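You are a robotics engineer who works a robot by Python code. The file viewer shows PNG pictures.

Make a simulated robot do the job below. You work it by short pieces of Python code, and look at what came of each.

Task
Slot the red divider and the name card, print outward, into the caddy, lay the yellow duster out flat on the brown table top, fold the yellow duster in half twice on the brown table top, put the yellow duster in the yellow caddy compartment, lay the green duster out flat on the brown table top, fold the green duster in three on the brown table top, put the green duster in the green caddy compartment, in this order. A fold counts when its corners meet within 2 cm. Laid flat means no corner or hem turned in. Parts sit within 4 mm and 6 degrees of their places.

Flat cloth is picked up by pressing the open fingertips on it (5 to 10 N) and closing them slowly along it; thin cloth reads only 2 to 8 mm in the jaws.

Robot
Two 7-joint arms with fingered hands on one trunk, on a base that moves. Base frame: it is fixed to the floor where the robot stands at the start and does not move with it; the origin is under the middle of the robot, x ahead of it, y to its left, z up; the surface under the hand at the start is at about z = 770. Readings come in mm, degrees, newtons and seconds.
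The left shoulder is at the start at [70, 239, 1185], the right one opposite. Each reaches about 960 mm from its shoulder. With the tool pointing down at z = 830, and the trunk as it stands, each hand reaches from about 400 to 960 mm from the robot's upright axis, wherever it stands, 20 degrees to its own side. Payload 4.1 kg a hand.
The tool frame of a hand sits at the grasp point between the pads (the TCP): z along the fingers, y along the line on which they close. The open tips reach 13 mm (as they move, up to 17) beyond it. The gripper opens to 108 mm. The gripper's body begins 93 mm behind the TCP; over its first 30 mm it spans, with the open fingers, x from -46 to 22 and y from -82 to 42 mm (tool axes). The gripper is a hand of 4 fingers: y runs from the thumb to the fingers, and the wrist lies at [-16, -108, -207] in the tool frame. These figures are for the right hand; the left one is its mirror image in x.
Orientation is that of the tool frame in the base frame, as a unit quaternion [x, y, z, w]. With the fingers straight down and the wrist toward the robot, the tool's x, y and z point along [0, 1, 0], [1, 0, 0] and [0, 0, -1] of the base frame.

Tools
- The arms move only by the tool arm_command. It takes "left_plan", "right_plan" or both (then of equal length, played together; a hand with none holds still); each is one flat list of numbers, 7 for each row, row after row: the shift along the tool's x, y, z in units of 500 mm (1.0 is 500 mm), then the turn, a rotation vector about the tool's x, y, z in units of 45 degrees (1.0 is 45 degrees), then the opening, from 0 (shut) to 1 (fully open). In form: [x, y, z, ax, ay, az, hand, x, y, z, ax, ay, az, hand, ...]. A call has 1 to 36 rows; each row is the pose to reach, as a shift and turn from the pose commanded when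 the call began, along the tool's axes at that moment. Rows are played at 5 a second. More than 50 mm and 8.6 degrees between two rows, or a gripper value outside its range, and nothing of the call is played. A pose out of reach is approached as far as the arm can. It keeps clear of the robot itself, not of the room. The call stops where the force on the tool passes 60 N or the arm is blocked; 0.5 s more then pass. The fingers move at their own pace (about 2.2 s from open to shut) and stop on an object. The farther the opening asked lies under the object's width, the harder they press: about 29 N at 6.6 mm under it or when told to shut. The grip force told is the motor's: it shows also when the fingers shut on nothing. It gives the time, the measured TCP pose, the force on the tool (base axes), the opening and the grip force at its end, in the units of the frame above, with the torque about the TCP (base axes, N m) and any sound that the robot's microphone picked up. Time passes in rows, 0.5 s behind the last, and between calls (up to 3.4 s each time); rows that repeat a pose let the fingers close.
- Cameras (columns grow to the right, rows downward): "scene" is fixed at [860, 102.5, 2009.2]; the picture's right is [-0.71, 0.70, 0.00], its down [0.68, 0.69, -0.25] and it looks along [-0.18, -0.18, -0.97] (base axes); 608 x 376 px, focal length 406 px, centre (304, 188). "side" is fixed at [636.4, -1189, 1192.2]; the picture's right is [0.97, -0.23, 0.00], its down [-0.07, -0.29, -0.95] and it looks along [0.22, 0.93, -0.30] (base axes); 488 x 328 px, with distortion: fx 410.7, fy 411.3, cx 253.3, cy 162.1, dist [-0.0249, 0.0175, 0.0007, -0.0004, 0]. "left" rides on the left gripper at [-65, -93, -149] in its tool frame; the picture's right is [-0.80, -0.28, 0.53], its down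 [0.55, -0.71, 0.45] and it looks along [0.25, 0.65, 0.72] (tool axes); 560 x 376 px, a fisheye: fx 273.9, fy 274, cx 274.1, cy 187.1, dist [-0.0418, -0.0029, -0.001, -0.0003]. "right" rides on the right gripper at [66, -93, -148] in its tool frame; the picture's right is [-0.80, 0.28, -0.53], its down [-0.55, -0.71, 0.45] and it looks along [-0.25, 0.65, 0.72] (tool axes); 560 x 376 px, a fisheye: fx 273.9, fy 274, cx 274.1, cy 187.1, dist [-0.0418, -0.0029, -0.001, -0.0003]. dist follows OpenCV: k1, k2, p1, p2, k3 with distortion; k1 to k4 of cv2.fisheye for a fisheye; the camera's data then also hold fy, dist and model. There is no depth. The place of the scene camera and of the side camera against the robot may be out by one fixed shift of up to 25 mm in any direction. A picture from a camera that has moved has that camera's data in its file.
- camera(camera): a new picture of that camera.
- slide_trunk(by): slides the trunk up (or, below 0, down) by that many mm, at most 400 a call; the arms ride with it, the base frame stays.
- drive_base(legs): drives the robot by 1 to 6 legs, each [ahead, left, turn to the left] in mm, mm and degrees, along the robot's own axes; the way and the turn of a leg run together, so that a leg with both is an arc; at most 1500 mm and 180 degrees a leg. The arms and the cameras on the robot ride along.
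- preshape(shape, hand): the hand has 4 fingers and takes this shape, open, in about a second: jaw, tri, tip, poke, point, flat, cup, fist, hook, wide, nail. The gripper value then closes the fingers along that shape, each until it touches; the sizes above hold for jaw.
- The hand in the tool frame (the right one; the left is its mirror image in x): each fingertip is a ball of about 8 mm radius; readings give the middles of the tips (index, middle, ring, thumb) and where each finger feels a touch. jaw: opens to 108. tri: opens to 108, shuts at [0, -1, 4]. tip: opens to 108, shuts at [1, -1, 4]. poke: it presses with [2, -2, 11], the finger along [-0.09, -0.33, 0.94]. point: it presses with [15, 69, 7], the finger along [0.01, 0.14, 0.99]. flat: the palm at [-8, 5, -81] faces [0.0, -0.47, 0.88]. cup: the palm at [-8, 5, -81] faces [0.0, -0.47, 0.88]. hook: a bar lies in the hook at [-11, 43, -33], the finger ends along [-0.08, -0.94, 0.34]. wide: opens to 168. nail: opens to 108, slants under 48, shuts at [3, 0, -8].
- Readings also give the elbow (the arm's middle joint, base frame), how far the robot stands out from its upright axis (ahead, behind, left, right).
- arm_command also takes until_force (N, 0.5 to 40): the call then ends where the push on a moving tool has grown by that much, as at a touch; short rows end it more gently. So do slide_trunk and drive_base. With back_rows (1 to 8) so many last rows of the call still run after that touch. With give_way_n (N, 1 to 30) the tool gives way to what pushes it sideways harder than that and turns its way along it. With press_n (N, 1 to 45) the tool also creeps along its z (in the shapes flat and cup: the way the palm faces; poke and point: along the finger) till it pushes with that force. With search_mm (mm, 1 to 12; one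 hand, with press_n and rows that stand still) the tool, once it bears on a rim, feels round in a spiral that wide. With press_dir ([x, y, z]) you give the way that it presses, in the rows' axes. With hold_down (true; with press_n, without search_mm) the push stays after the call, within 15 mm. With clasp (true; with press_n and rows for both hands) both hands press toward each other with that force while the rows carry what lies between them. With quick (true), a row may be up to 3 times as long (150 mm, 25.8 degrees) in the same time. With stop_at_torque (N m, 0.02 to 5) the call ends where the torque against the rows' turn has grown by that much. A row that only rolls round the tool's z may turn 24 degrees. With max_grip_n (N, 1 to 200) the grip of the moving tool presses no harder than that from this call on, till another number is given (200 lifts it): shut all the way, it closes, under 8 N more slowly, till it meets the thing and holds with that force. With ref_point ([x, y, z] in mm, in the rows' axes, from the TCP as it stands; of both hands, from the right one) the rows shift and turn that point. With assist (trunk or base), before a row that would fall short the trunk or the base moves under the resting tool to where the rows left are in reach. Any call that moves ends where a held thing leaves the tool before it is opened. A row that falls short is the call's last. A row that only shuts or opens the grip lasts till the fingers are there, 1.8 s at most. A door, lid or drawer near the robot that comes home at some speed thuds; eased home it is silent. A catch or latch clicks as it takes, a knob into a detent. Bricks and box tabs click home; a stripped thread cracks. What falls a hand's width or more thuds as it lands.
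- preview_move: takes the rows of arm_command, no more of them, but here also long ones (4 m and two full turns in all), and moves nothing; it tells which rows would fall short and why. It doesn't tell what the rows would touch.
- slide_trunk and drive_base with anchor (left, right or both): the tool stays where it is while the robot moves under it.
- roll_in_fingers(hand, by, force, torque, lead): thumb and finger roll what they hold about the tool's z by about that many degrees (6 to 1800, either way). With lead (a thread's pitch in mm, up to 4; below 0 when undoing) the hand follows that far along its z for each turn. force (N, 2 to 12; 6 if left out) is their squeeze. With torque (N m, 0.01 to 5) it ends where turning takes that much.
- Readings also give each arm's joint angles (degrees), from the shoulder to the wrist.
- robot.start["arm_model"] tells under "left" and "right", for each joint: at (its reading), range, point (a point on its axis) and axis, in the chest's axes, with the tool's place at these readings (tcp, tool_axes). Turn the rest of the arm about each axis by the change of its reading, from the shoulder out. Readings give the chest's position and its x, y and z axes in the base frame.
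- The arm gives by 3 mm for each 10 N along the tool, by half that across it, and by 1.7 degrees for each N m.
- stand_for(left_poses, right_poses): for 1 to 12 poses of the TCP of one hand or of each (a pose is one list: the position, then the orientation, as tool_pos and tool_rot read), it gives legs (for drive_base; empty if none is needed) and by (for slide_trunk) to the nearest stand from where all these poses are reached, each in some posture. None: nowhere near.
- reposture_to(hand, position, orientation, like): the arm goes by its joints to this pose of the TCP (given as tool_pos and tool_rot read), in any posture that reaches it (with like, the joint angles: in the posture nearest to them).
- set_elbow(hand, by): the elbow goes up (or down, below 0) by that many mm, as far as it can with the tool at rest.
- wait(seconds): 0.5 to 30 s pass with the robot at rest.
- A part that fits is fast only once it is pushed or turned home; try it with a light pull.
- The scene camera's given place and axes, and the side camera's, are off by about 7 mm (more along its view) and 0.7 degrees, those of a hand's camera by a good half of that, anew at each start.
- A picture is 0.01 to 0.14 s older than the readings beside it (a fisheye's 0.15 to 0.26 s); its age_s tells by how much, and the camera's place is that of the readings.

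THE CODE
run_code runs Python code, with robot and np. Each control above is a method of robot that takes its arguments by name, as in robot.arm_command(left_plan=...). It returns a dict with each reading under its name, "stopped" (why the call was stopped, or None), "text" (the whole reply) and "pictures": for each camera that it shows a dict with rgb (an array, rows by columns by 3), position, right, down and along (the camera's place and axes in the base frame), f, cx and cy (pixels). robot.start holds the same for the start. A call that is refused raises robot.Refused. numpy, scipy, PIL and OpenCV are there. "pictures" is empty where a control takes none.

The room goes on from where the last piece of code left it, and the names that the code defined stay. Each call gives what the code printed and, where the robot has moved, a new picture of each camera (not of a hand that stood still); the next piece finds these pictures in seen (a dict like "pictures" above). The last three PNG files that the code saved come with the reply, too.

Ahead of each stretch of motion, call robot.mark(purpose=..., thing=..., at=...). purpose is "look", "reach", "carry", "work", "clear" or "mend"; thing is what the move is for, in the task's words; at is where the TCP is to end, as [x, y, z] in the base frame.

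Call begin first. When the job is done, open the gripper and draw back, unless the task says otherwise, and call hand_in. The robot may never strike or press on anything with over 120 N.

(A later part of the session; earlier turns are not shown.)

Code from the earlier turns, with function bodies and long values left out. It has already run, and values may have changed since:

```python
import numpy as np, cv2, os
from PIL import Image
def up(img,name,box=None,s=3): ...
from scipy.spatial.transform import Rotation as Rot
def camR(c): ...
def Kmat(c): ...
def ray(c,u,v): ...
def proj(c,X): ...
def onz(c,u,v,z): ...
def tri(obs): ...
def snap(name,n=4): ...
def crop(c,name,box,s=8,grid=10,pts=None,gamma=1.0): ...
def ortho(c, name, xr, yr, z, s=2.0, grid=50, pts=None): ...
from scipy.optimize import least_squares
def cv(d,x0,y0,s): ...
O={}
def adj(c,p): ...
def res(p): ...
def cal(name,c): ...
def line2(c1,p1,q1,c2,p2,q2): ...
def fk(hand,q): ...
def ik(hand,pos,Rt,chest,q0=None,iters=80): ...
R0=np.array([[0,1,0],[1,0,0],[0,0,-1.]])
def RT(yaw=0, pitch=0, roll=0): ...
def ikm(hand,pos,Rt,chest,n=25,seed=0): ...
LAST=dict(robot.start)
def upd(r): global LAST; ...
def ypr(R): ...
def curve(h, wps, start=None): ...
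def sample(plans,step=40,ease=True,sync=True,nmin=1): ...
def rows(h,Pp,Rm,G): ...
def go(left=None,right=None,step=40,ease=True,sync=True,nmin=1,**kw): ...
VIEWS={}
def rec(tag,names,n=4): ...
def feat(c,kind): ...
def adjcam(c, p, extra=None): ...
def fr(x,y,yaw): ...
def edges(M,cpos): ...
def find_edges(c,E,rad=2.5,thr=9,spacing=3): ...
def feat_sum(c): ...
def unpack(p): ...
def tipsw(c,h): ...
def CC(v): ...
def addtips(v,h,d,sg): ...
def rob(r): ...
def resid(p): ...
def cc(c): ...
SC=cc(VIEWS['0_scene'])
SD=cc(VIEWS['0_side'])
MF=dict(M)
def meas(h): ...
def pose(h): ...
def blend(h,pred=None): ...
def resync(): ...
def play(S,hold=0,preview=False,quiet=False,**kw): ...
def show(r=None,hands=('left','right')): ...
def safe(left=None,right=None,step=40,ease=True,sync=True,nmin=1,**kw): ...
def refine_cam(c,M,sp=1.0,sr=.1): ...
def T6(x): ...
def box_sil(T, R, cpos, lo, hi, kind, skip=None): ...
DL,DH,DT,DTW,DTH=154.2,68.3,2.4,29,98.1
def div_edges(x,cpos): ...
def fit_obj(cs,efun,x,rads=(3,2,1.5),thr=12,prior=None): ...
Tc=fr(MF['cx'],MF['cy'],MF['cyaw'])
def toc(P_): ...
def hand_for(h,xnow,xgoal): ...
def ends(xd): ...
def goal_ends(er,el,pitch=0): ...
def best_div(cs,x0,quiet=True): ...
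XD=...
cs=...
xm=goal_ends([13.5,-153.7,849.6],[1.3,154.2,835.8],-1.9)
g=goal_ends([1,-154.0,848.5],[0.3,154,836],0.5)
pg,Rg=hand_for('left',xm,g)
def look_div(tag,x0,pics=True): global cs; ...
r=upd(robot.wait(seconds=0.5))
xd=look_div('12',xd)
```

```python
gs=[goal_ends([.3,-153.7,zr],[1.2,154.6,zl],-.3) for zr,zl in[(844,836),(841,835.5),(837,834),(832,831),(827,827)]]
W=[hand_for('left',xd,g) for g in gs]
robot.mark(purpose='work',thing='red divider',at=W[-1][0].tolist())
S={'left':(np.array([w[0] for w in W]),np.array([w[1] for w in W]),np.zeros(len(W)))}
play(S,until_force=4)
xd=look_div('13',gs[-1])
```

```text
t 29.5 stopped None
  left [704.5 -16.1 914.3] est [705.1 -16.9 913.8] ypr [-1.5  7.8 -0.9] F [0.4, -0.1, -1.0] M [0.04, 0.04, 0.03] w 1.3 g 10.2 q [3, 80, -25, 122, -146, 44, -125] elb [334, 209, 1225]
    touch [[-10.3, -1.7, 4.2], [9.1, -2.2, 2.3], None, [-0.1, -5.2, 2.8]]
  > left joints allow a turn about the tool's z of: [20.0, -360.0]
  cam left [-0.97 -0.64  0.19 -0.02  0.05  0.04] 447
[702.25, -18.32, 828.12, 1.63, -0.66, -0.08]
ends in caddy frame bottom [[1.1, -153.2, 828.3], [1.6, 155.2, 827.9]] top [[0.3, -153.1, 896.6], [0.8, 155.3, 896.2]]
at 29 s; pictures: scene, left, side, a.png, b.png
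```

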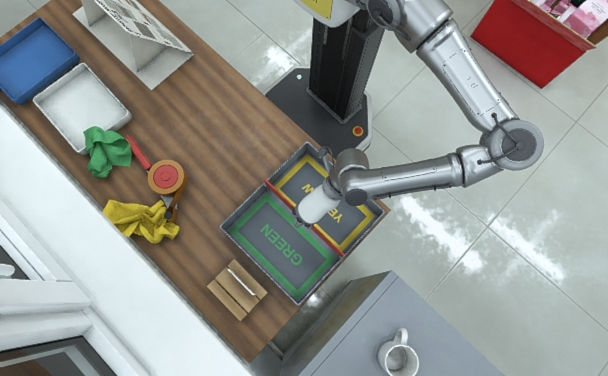

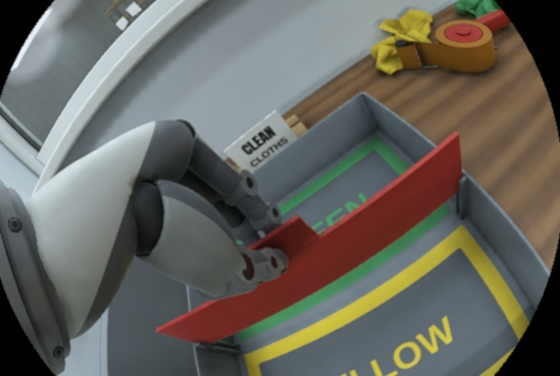

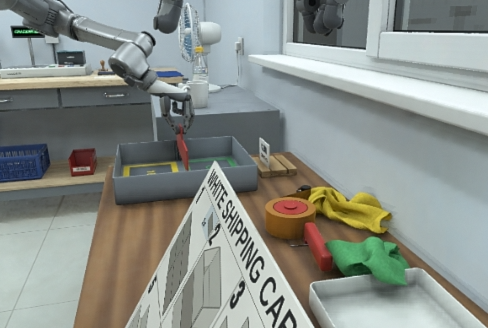

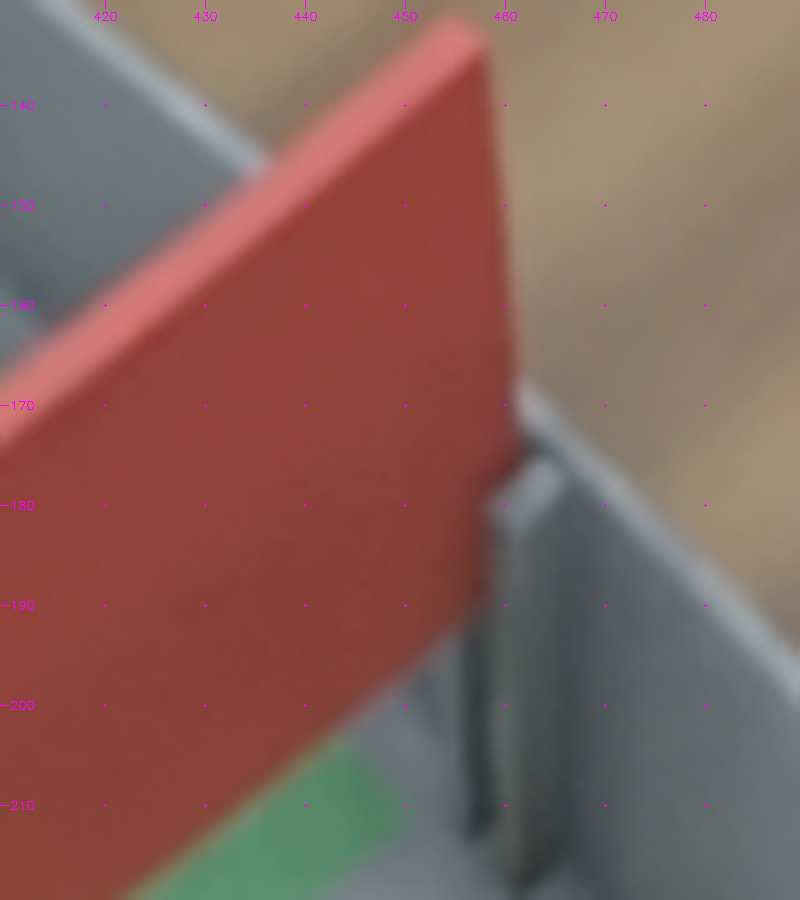

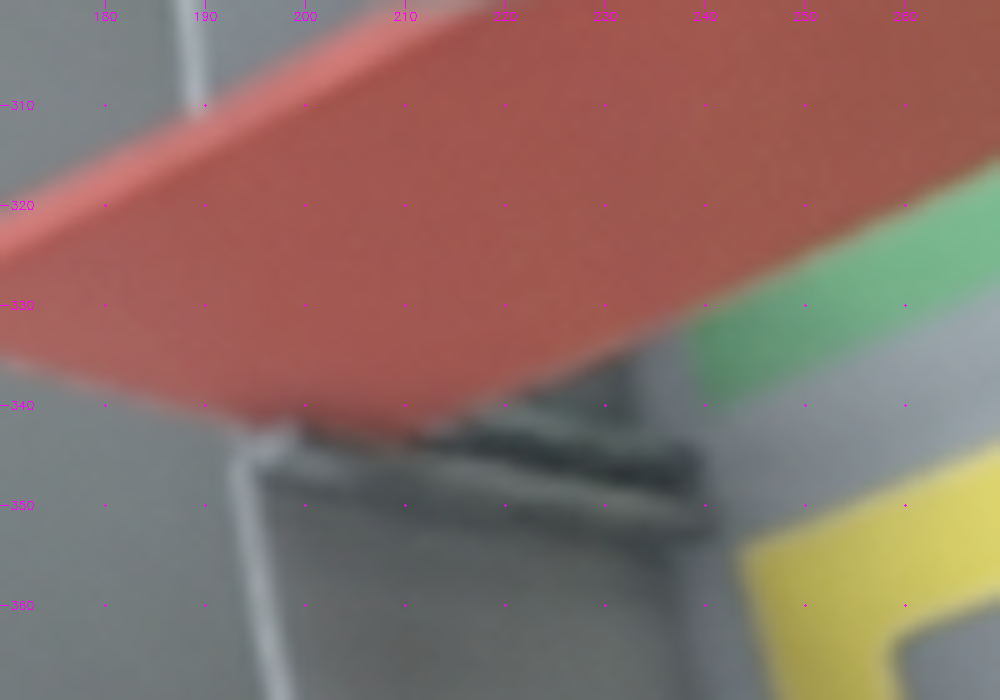

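```python
p0,R_=pose('left')
zs=[-5,-10,-15,-20,-25,-30,-35,-40,-44,-48,-51,-54,-56,-58,-60]
S={'left':(np.array([p0+[-.3,-.4,z] for z in zs]),np.array([R_]*len(zs)),np.zeros(len(zs)))}
robot.mark(purpose='work',thing='red divider',at=(p0+[0,0,-52]).tolist())
play(S,until_force=5)
x0=xd.copy(); x0[2]+=pose('left')[0][2]-p0[2]
xd=look_div('14',x0)
```

```text
t 32.6 stopped stopped in row 13 (left hand): the force on the tool changed by as much as was asked; the commanded pose now lies on the row's line, as far along as the tool got
  left [703.6 -17.3 862. ] est [703.6 -17.3 862. ] ypr [-1.5  7.8 -0.9] F [0.3, 0.5, 1.8] M [-0.02, 0.01, 0.03] w 1.2 g 9.9 q [2, 74, -28, 117, -152, 41, -126] elb [333, 204, 1190]
    touch [[-10.5, -0.8, 4.2], [8.6, -1.8, 1.9], None, [-0.4, -5.2, 3.1]]
  > left joints allow a turn about the tool's z of: [20.0, -360.0]
  > stopped in row 13 (left hand): the force on the tool changed by as much as was asked; the commanded pose now lies on the row's line, as far along as the tool got
  cam left [-0.7  -0.45  0.04  0.04  0.08 -0.03] 406
[702.46, -20.23, 777.23, 1.23, -0.87, -0.66]
ends in caddy frame bottom [[0.1, -155.1, 779.0], [2.8, 153.2, 775.5]] top [[-0.9, -154.3, 847.3], [1.8, 154.0, 843.7]]
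at 33 s; pictures: scene, left, side, a.png, b.png
```

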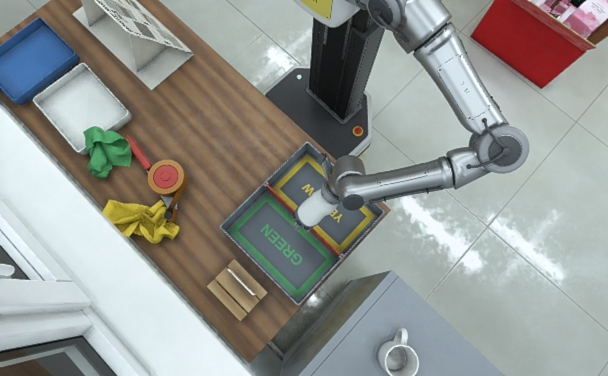

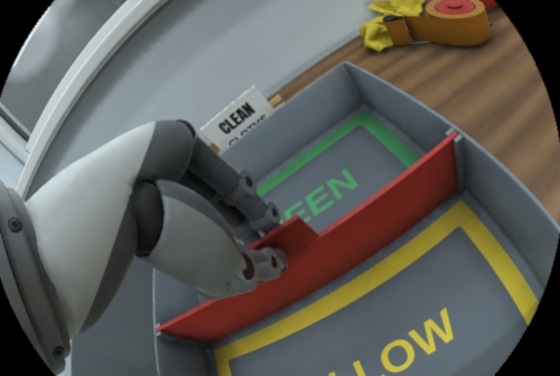

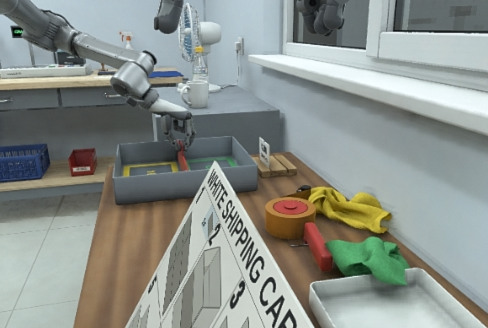

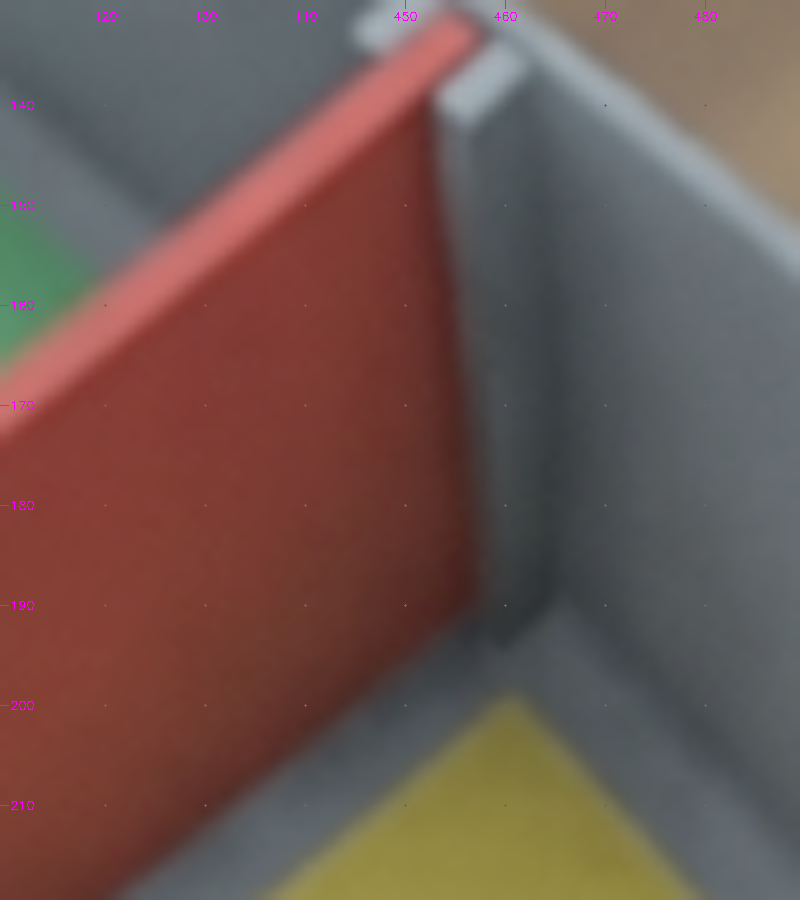

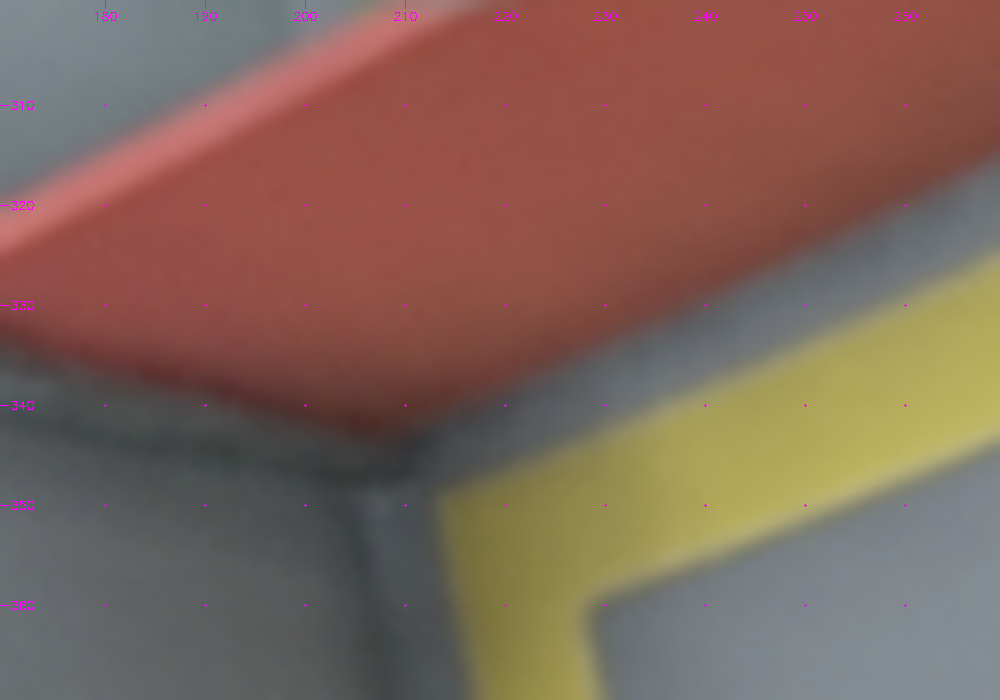

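```python
V=lambda t: cc(VIEWS[t])
c2,c3,c5=V('2_left'),V('3_left'),refine_cam(VIEWS['5_left'],MF)
TLc=tri([(c2,271,235.3),(c3,233.5,343.2),(c5,229.7,140),(SC,*O['scene']['CL']),(SD,*O['side']['CL'])]); print(TLc)
TRc=tri([(c2,342.5,189.7),(c3,369.8,280.5),(c5,281.3,101.7),(SC,*O['scene']['CR']),(SD,*O['side']['CR'])]); print(TRc)
print('low right',tri([(c2,359,211.7),(c3,389.7,291.8)]))
def face(c,name,xoff,yr=(-90,90),zr=(760,870),s=6,gamma=.7):
    ys=np.arange(yr[1],yr[0],-1/s); zs=np.arange(zr[1],zr[0],-1/s); Z,Y=np.meshgrid(zs,ys,indexing='ij')
    uv=proj(c,Tc(np.stack([np.full_like(Y,xoff),Y,Z],-1))).astype(np.float32)
    im=cv2.remap(c['rgb'],uv[...,0],uv[...,1],cv2.INTER_CUBIC); im=(255*(im/255.)**gamma).astype(np.uint8)
    for z in range(zr[0],zr[1]+1,10):
        cv2.putText(im,str(z),(2,int((zr[1]-z)*s)+4),0,.4,(255,0,255),1)
        for y in range(yr[0],yr[1]+1,10): cv2.circle(im,(int((yr[1]-y)*s),int((zr[1]-z)*s)),1,(255,0,255),-1)
    for y in range(yr[0],yr[1]+1,10): cv2.putText(im,str(y),(int((yr[1]-y)*s)-10,12),0,.4,(255,0,255),1)
    Image.fromarray(im).save(name)
face(refine_cam(VIEWS['0_left'],MF),'a.png',-185)
face(refine_cam(VIEWS['0_right'],MF),'b.png',-185)
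crop(VIEWS['1_left'],'c.png',(390,310,510,376),s=10,gamma=.7)
```

```text
cam left [-1.33 -0.87 -0.89 -0.03 -0.06  0.04] 473
(array([946.61487932,  37.29215742, 864.37111012]), [array([ 0.2, -0.9]), array([-0.3,  0.1]), array([-0.5,  0.1]), array([ 0.2, -0.2]), array([-0.1,  0.2])])
(array([950.55546895, -61.16156092, 863.08716454]), [array([-0.6, -0.9]), array([-0.5, -0.3]), array([-0.1, -0.4]), array([ 0.2, -0.1]), array([-0.4,  0.4])])
low right (array([950.68388459, -61.67234516, 793.95165393]), [array([ 0.4, -0.2]), array([-0.6,  0.3])])
  cam left [-0.53 -0.28 -0.64  0.03  0.01 -0.01] 245
  cam right [-0.16  0.19 -0.11 -0.02 -0.02 -0.03] 227
at 33 s; pictures: a.png, b.png, c.png
```

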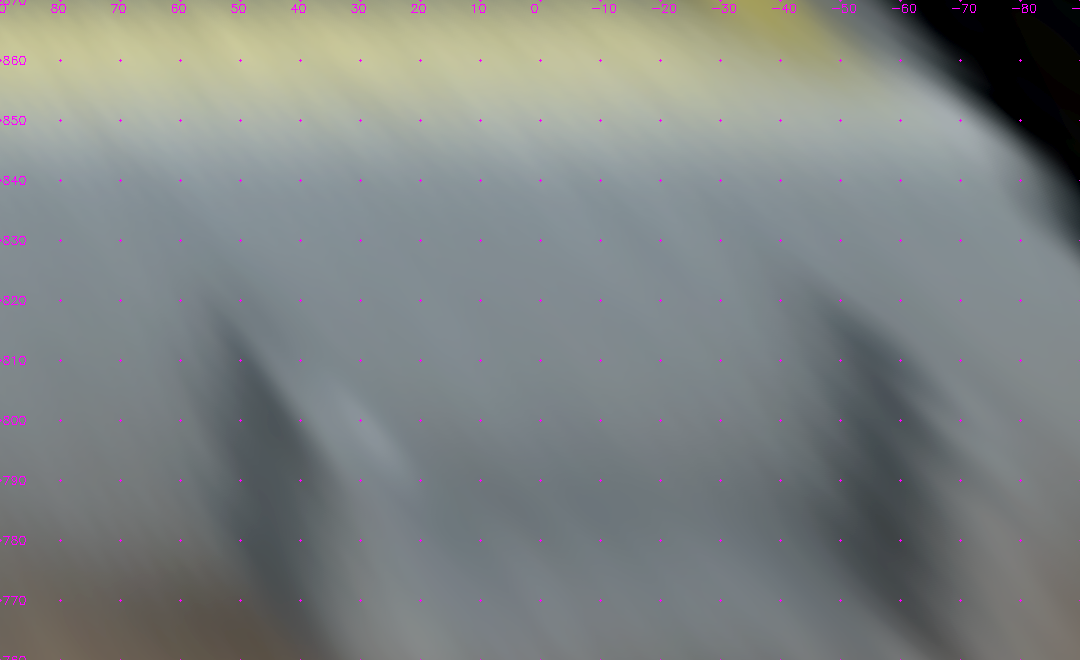

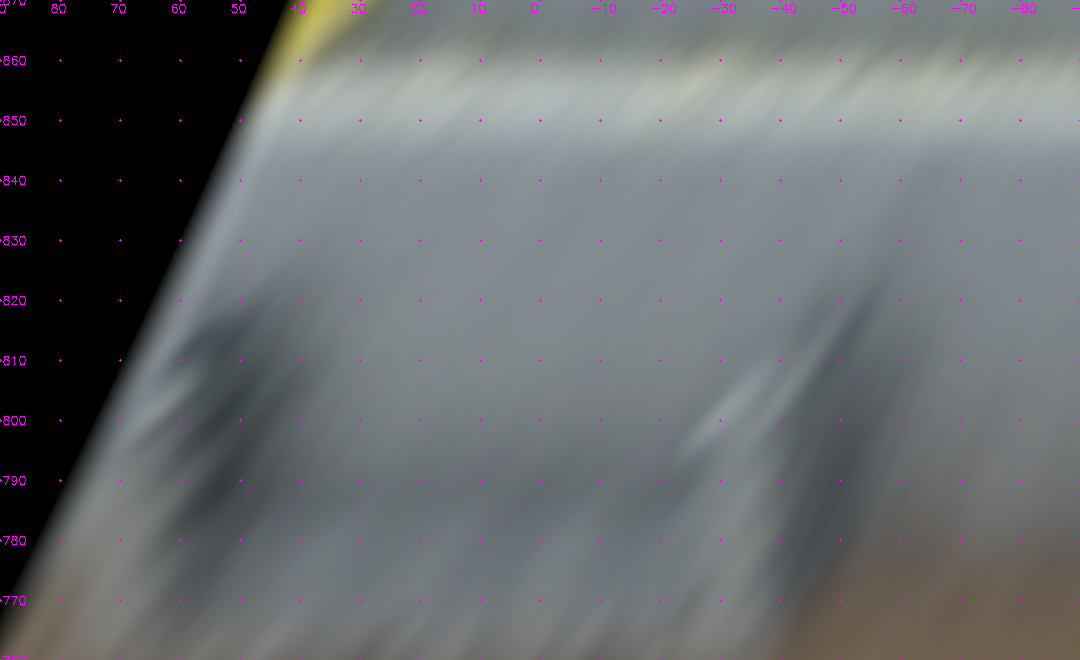

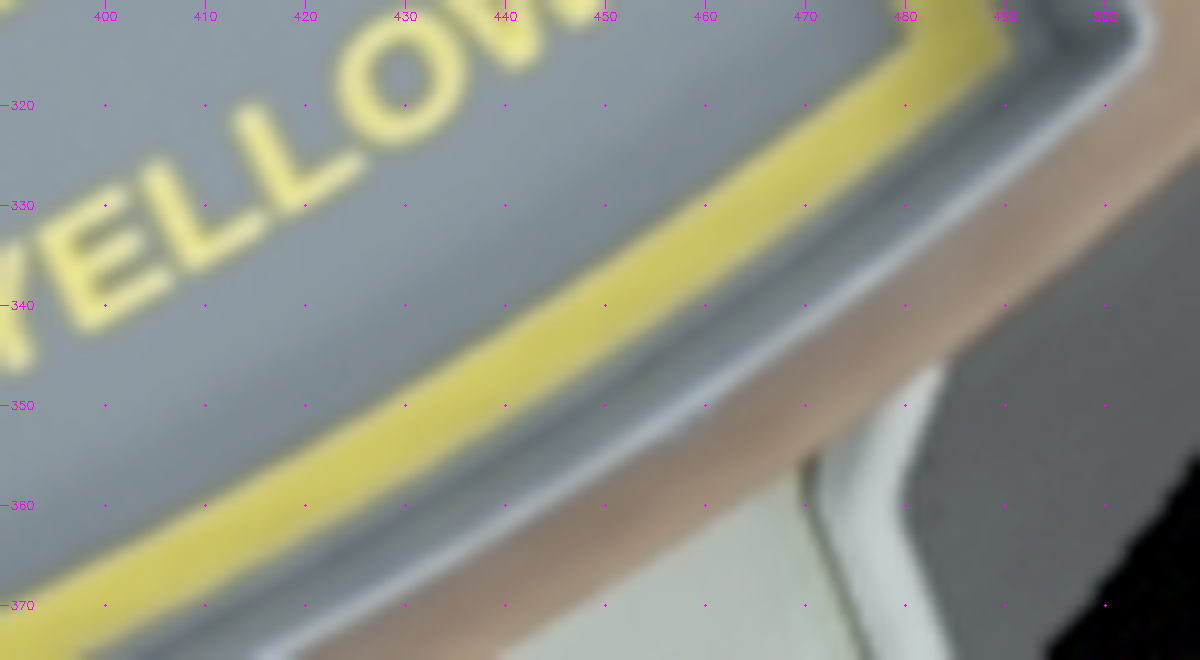

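```python
p0,R_=pose('left')
robot.mark(purpose='clear',thing='red divider',at=(p0+[0,0,35]).tolist())
go(left=[(p0,R_,.27)],quiet=True)
robot.mark(purpose='reach',thing='name card',at=[951,-11.9,856])
w=[(p0+[0,0,20],R_,.28),(p0+[8,0,42],None,.3),((830,-14,915),RT(1,3),.3),((938,-12,902),RT(2.1),.3),((951,-11.9,880),RT(2.1),.3),((951,-11.9,856),RT(2.1),.3)]
safe(left=w,step=35)
rec('15',['left','side','scene'])
up(VIEWS['15_left']['rgb'],'a.png',s=3)
crop(VIEWS['15_side'],'b.png',(230,90,310,190),s=10)
```

```text
preview: 11 rows; every row is in reach
t 37.0 stopped None
  left [950.5 -13.4 856.7] est [950.8 -12.4 856.2] ypr [1.8 0.1 0.1] F [-0.4, 0.1, 0.6] M [0.04, -0.01, 0.0] w 32.4 g 0.1 q [39, 52, -40, 66, -127, 45, -160] elb [531, 102, 1142]
  > left joints allow a turn about the tool's z of: [0.0, -110.0]
at 37 s; pictures: scene, left, side, a.png, b.png
```

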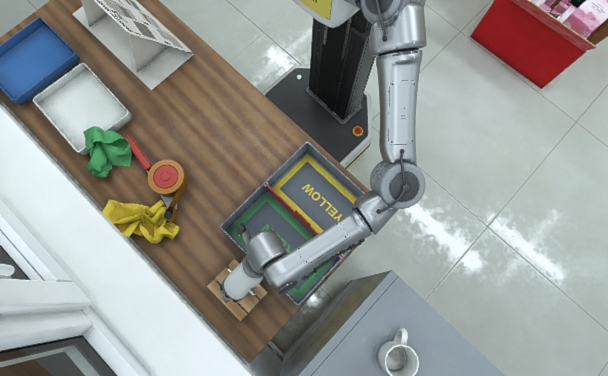

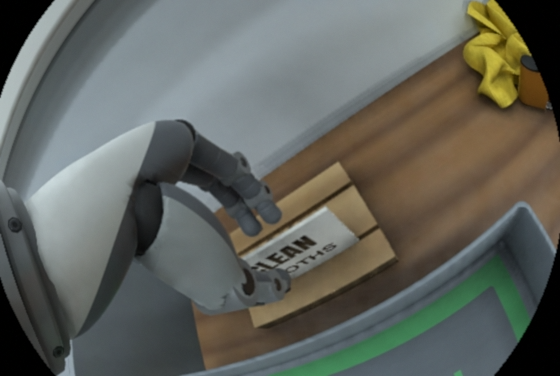

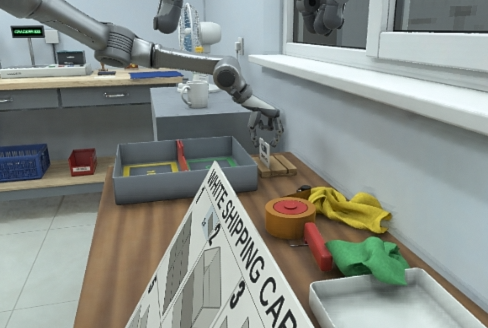

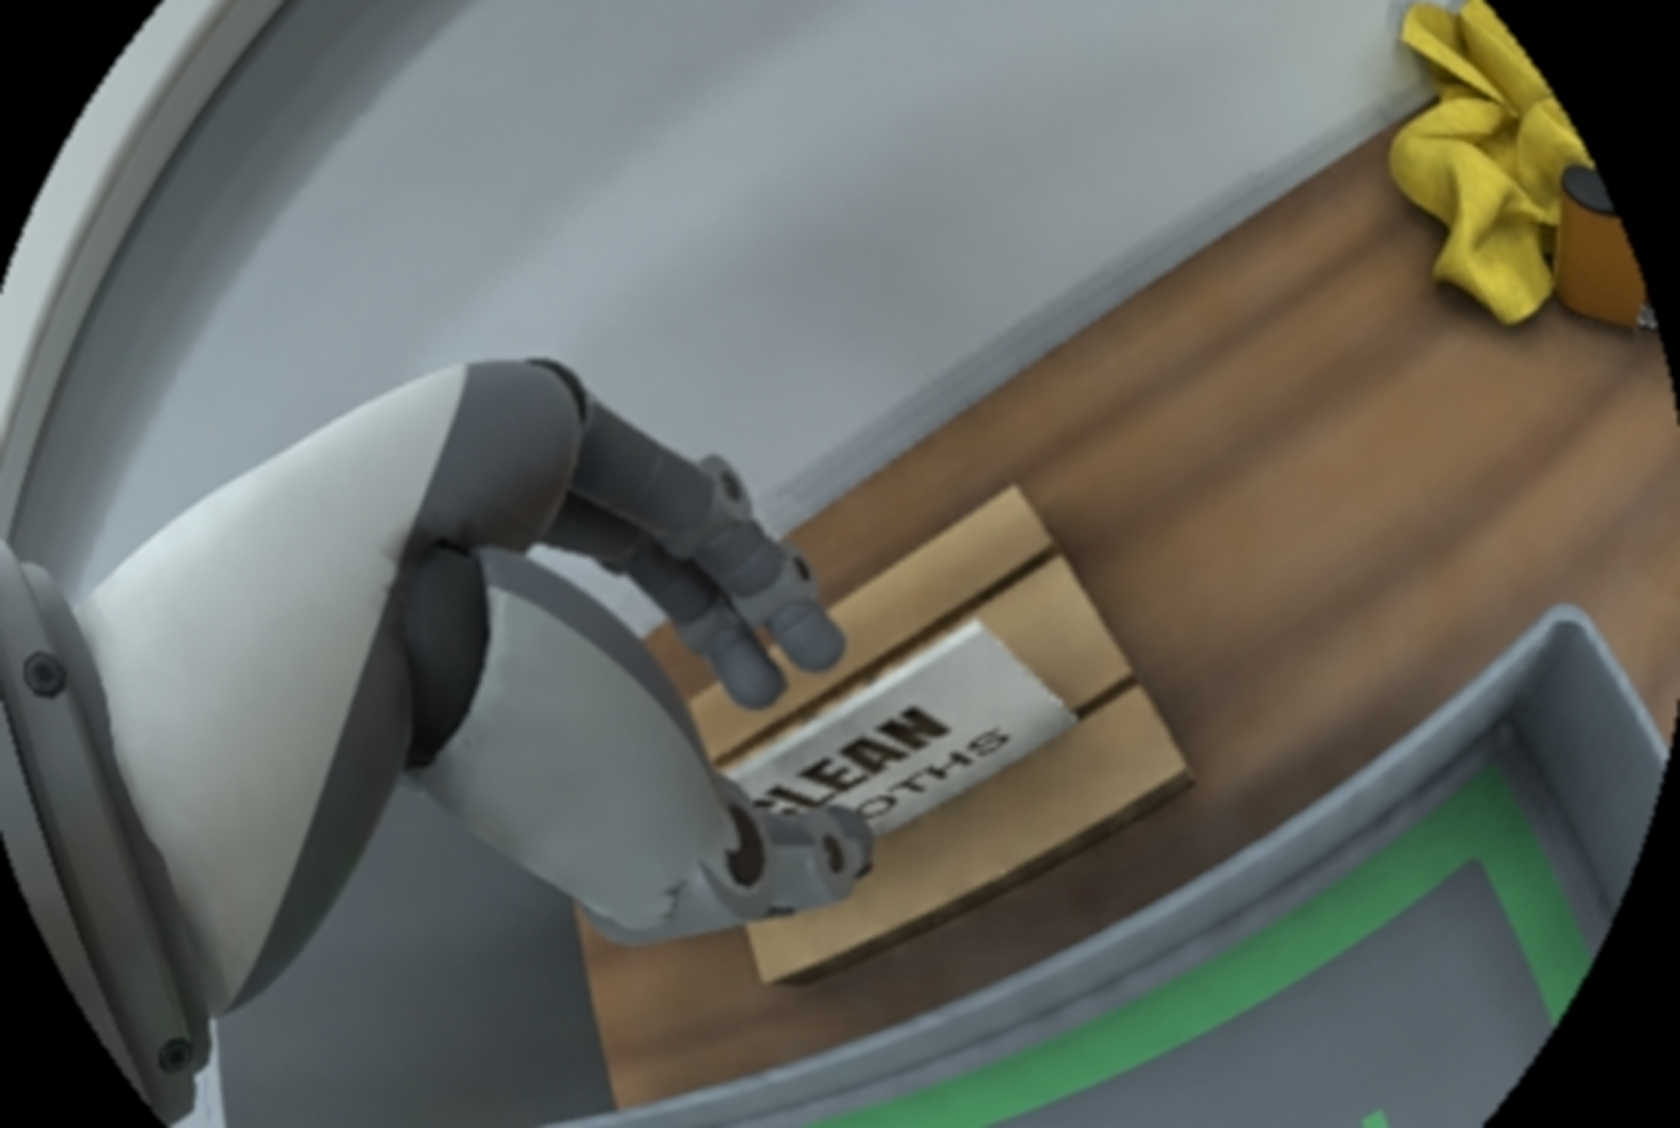

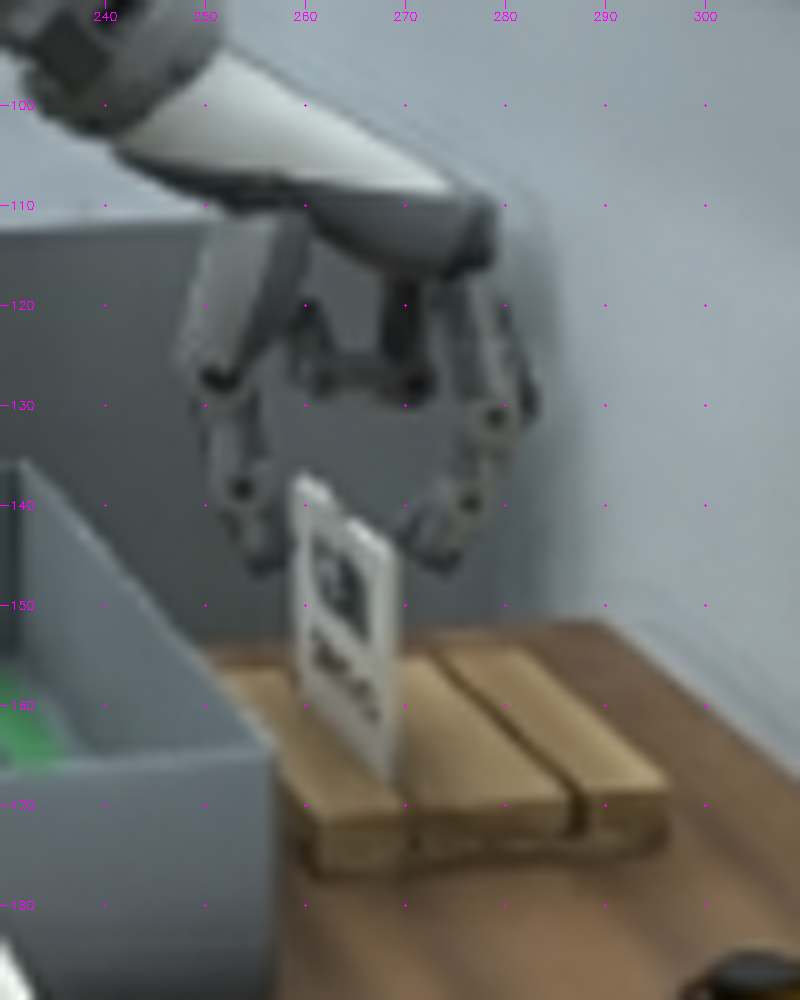

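```python
p0,R_=pose('left')
robot.mark(purpose='reach',thing='name card',at=p0.tolist())
go(left=[(p0,R_,0.)],max_grip_n=9,hold=1)
R1=RT(1.7)
w=[(p0+[0,0,14],R_),(p0+[-1,0,30],R_),((925,-12,930),R1),((860,-15,962),R1),((700,-19,972),R1),((580,-23,962),R1),((520,-25,945),R1),((513,-25,930),R1)]
go(left=w,step=35,preview=True)
go(left=w[:-1]+[((513,-25,925),RT(-4,6))],step=35,preview=True)
```

```text
t 39.3 stopped None
  left [950.3 -13.1 856.8] est [950.7 -12.6 856.4] ypr [ 1.8 -0.   0. ] F [-0.01, 0.11, 0.12] M [-0.05, -0.02, 0.02] w 0.1 g 8.5 q [39, 52, -40, 66, -127, 46, -160] elb [530, 102, 1145]
    touch [[-9.0, -1.0, 3.1], [9.3, -1.4, 2.4], None, [-1.0, -4.0, 2.5]]
  > left joints allow a turn about the tool's z of: [0.0, -110.0]
preview: 16 rows; every row is in reach
preview: 17 rows; every row is in reach
at 39 s; pictures: scene, left, side
```

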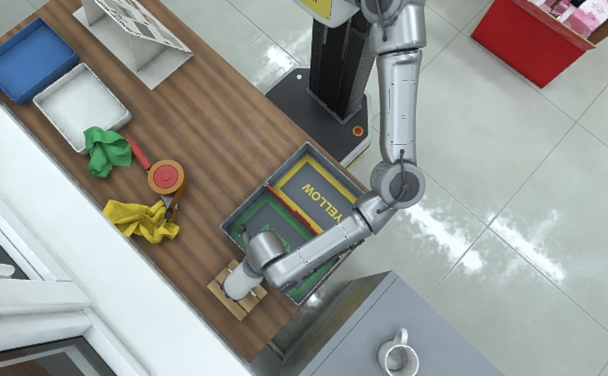

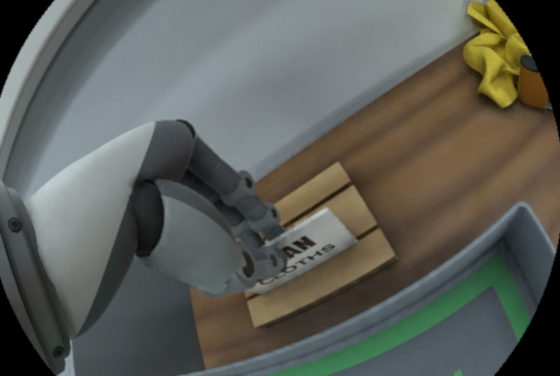

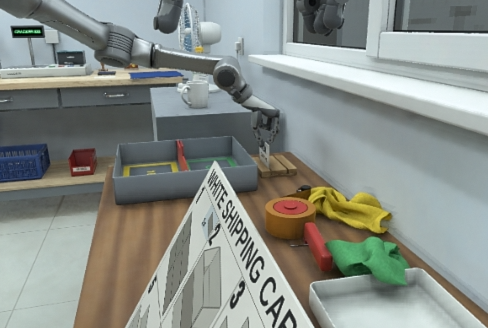

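```python
robot.mark(purpose='carry',thing='name card',at=[513,-25,930])
go(left=w,step=35)
rec('16',['left','side','scene'],6)
up(VIEWS['16_left']['rgb'],'a.png',s=3)
crop(VIEWS['16_side'],'b.png',(80,90,170,210),s=10)
crop(VIEWS['16_scene'],'c.png',(310,140,390,220),s=12)
```

```text
t 43.3 stopped None
  left [515.2 -24.9 929.8] est [513.7 -25.  929.9] ypr [ 1.6 -0.1 -0.1] F [0.1, 0.3, -0.7] M [-0.01, 0.01, -0.02] w 0.1 g 9.1 q [-42, 73, 12, 143, -146, 52, -132] elb [161, 195, 1238]
    touch [[-9.3, -2.0, 3.7], [10.0, -1.3, 4.2], None, [-1.5, -5.1, 2.9]]
  > left joints allow a turn about the tool's z of: [30.0, 0.0]
at 43 s; pictures: scene, left, side, a.png, b.png, c.png
```

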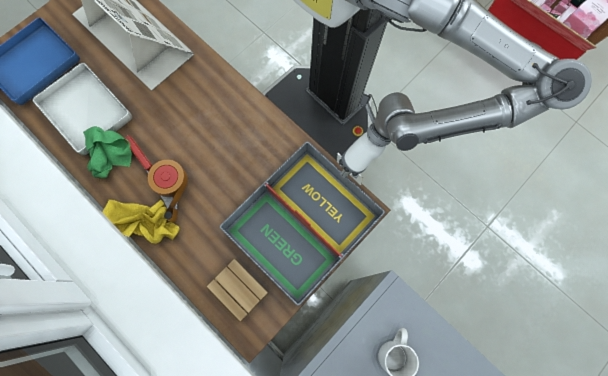

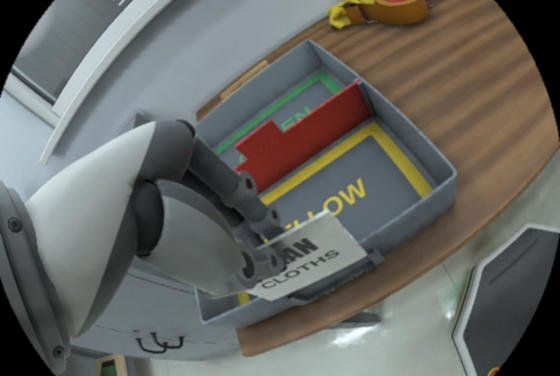

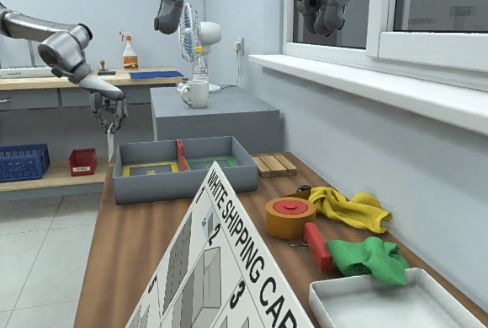

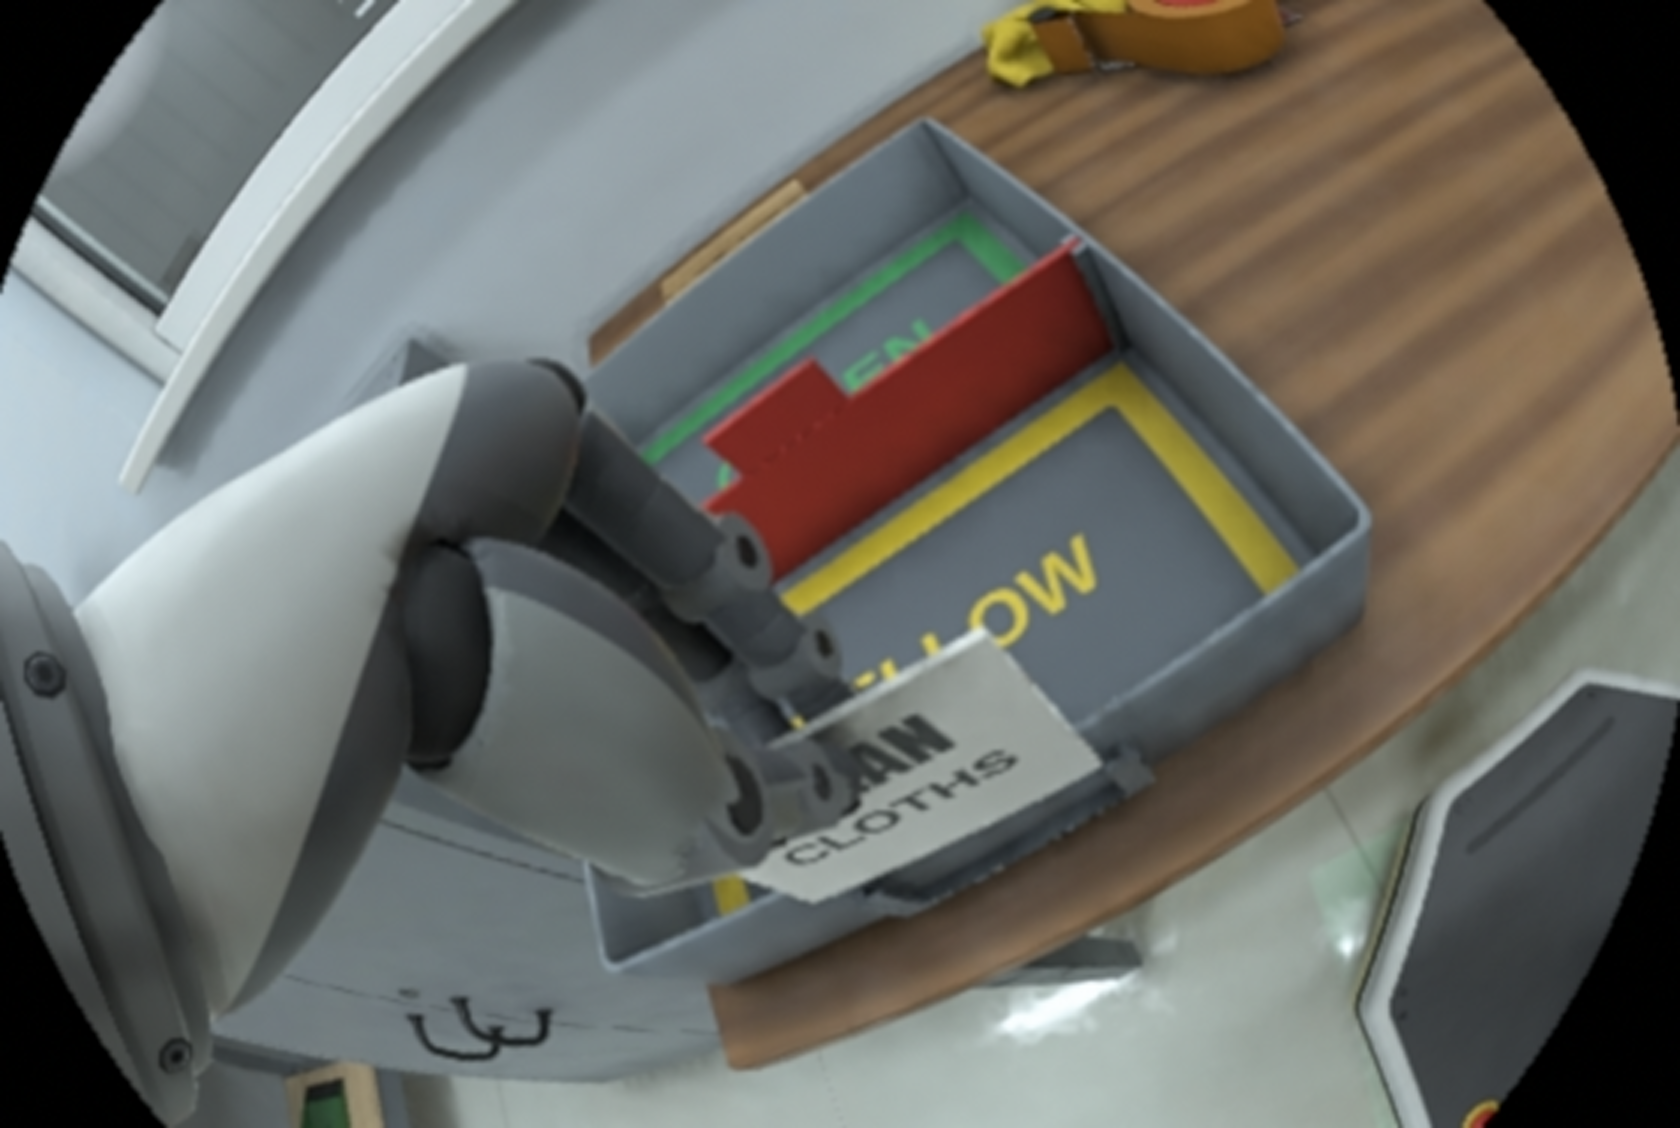

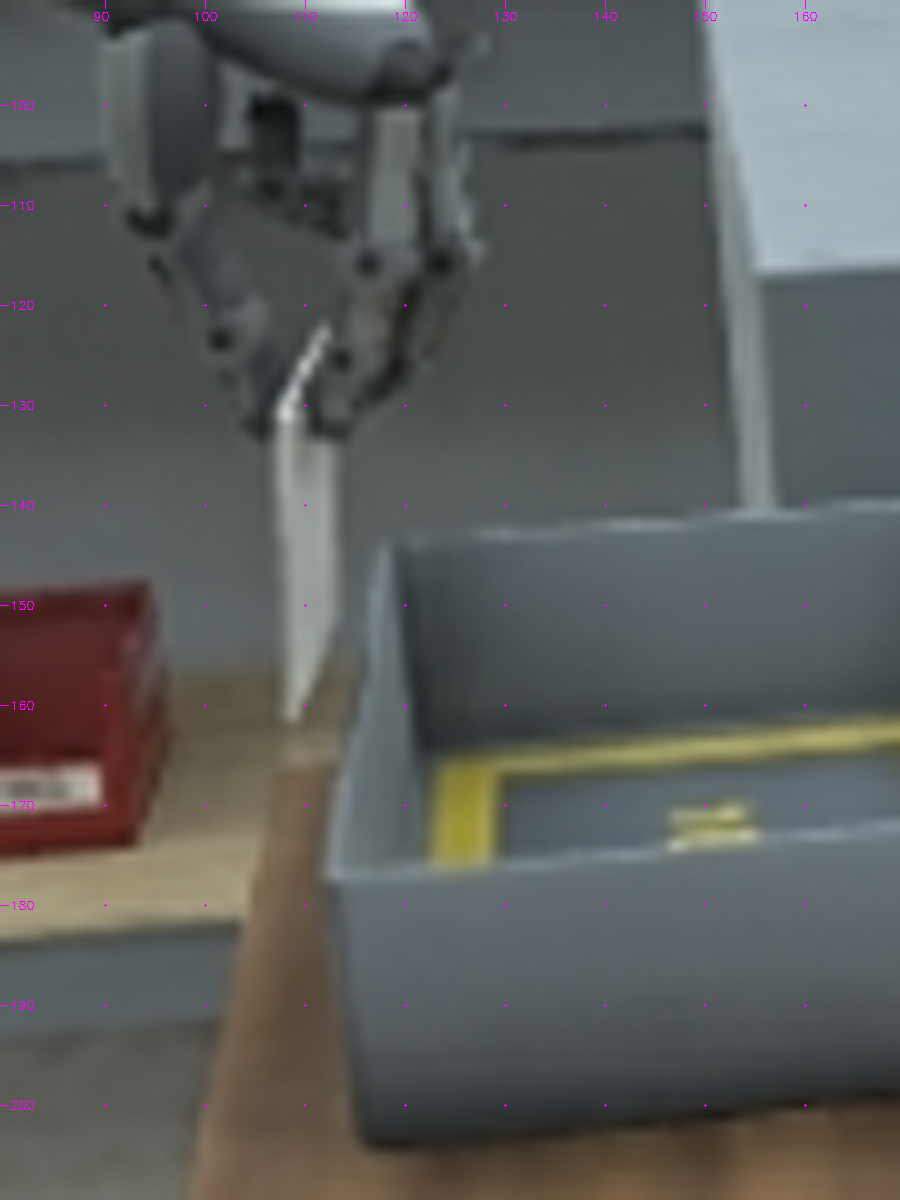

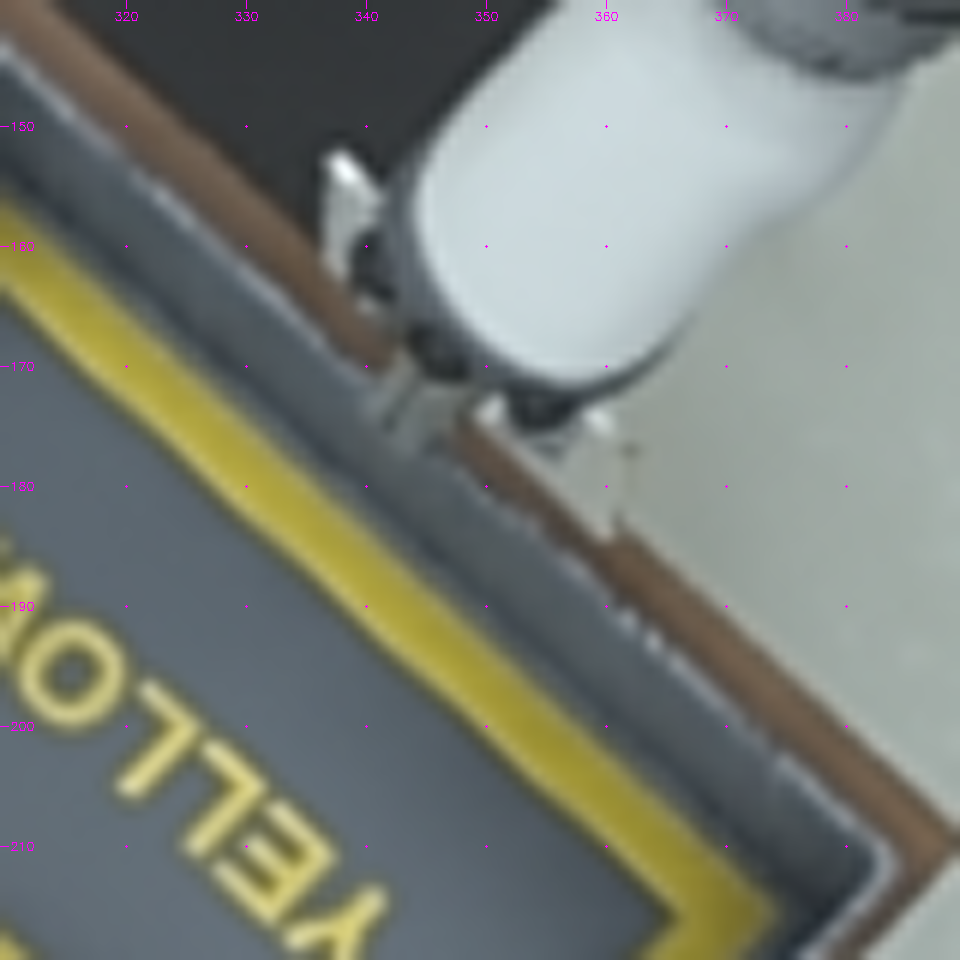

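```python
c16=refine_cam(VIEWS['16_left'],MF)
crop(VIEWS['16_left'],'a.png',(240,200,400,320),s=10,gamma=.55)
man=[(c16,(1.5,-1,1),(327.3,209.6)),(c16,(-1.5,-1,0),(366.5,253.8)),(c16,(-1.5,1,0),(268.7,300.5)),
     (SD,(0,-1,1),(108,130.6)),(SD,(0,1,1),(112.3,122.4)),(SD,(0,-1,0),(108.7,161.7)),(SD,(0,1,0),(113,151.5)),(SC,(0,-1,1),(337.6,152.6)),(SC,(0,1,1),(360,175))]
def f(z):
    T,_=T6(z[:6]); return np.concatenate([proj(c,T([P_[0],P_[1]*z[6],P_[2]*z[7]]))-uv for c,P_,uv in man])
s=least_squares(f,np.array([512,-25,854,0,0,0,50,84.])); print(s.x.round(2),s.fun.round(1))
xc=s.x[:6]; CW,CH=s.x[6:]
print([toc(T6(xc)[0]([0,a*CW,b*CH])).round(1).tolist() for b in(0,1) for a in(-1,1)])
face(c16,'b.png',-183,s=7,gamma=.55)
face(c16,'c.png',-190,s=7,gamma=.55)
```

```text
cam left [-0.64 -0.44 -0.58  0.05 -0.06  0.01] 256
[506.22 -21.52 853.98  -1.28   3.88   1.12  49.29  83.16] [ 0.6 -0.8 -0.9  0.9  1.4 -0.8 -0.5  0.4 -0.7 -0.3  0.2 -0.6 -0.2 -1.4
  0.1  0.2  2.7  2.4]
[[-197.4, -45.6, 853.0], [-192.1, 52.9, 854.9], [-191.8, -47.5, 936.0], [-186.6, 50.9, 937.9]]
at 43 s; pictures: a.png, b.png, c.png
```

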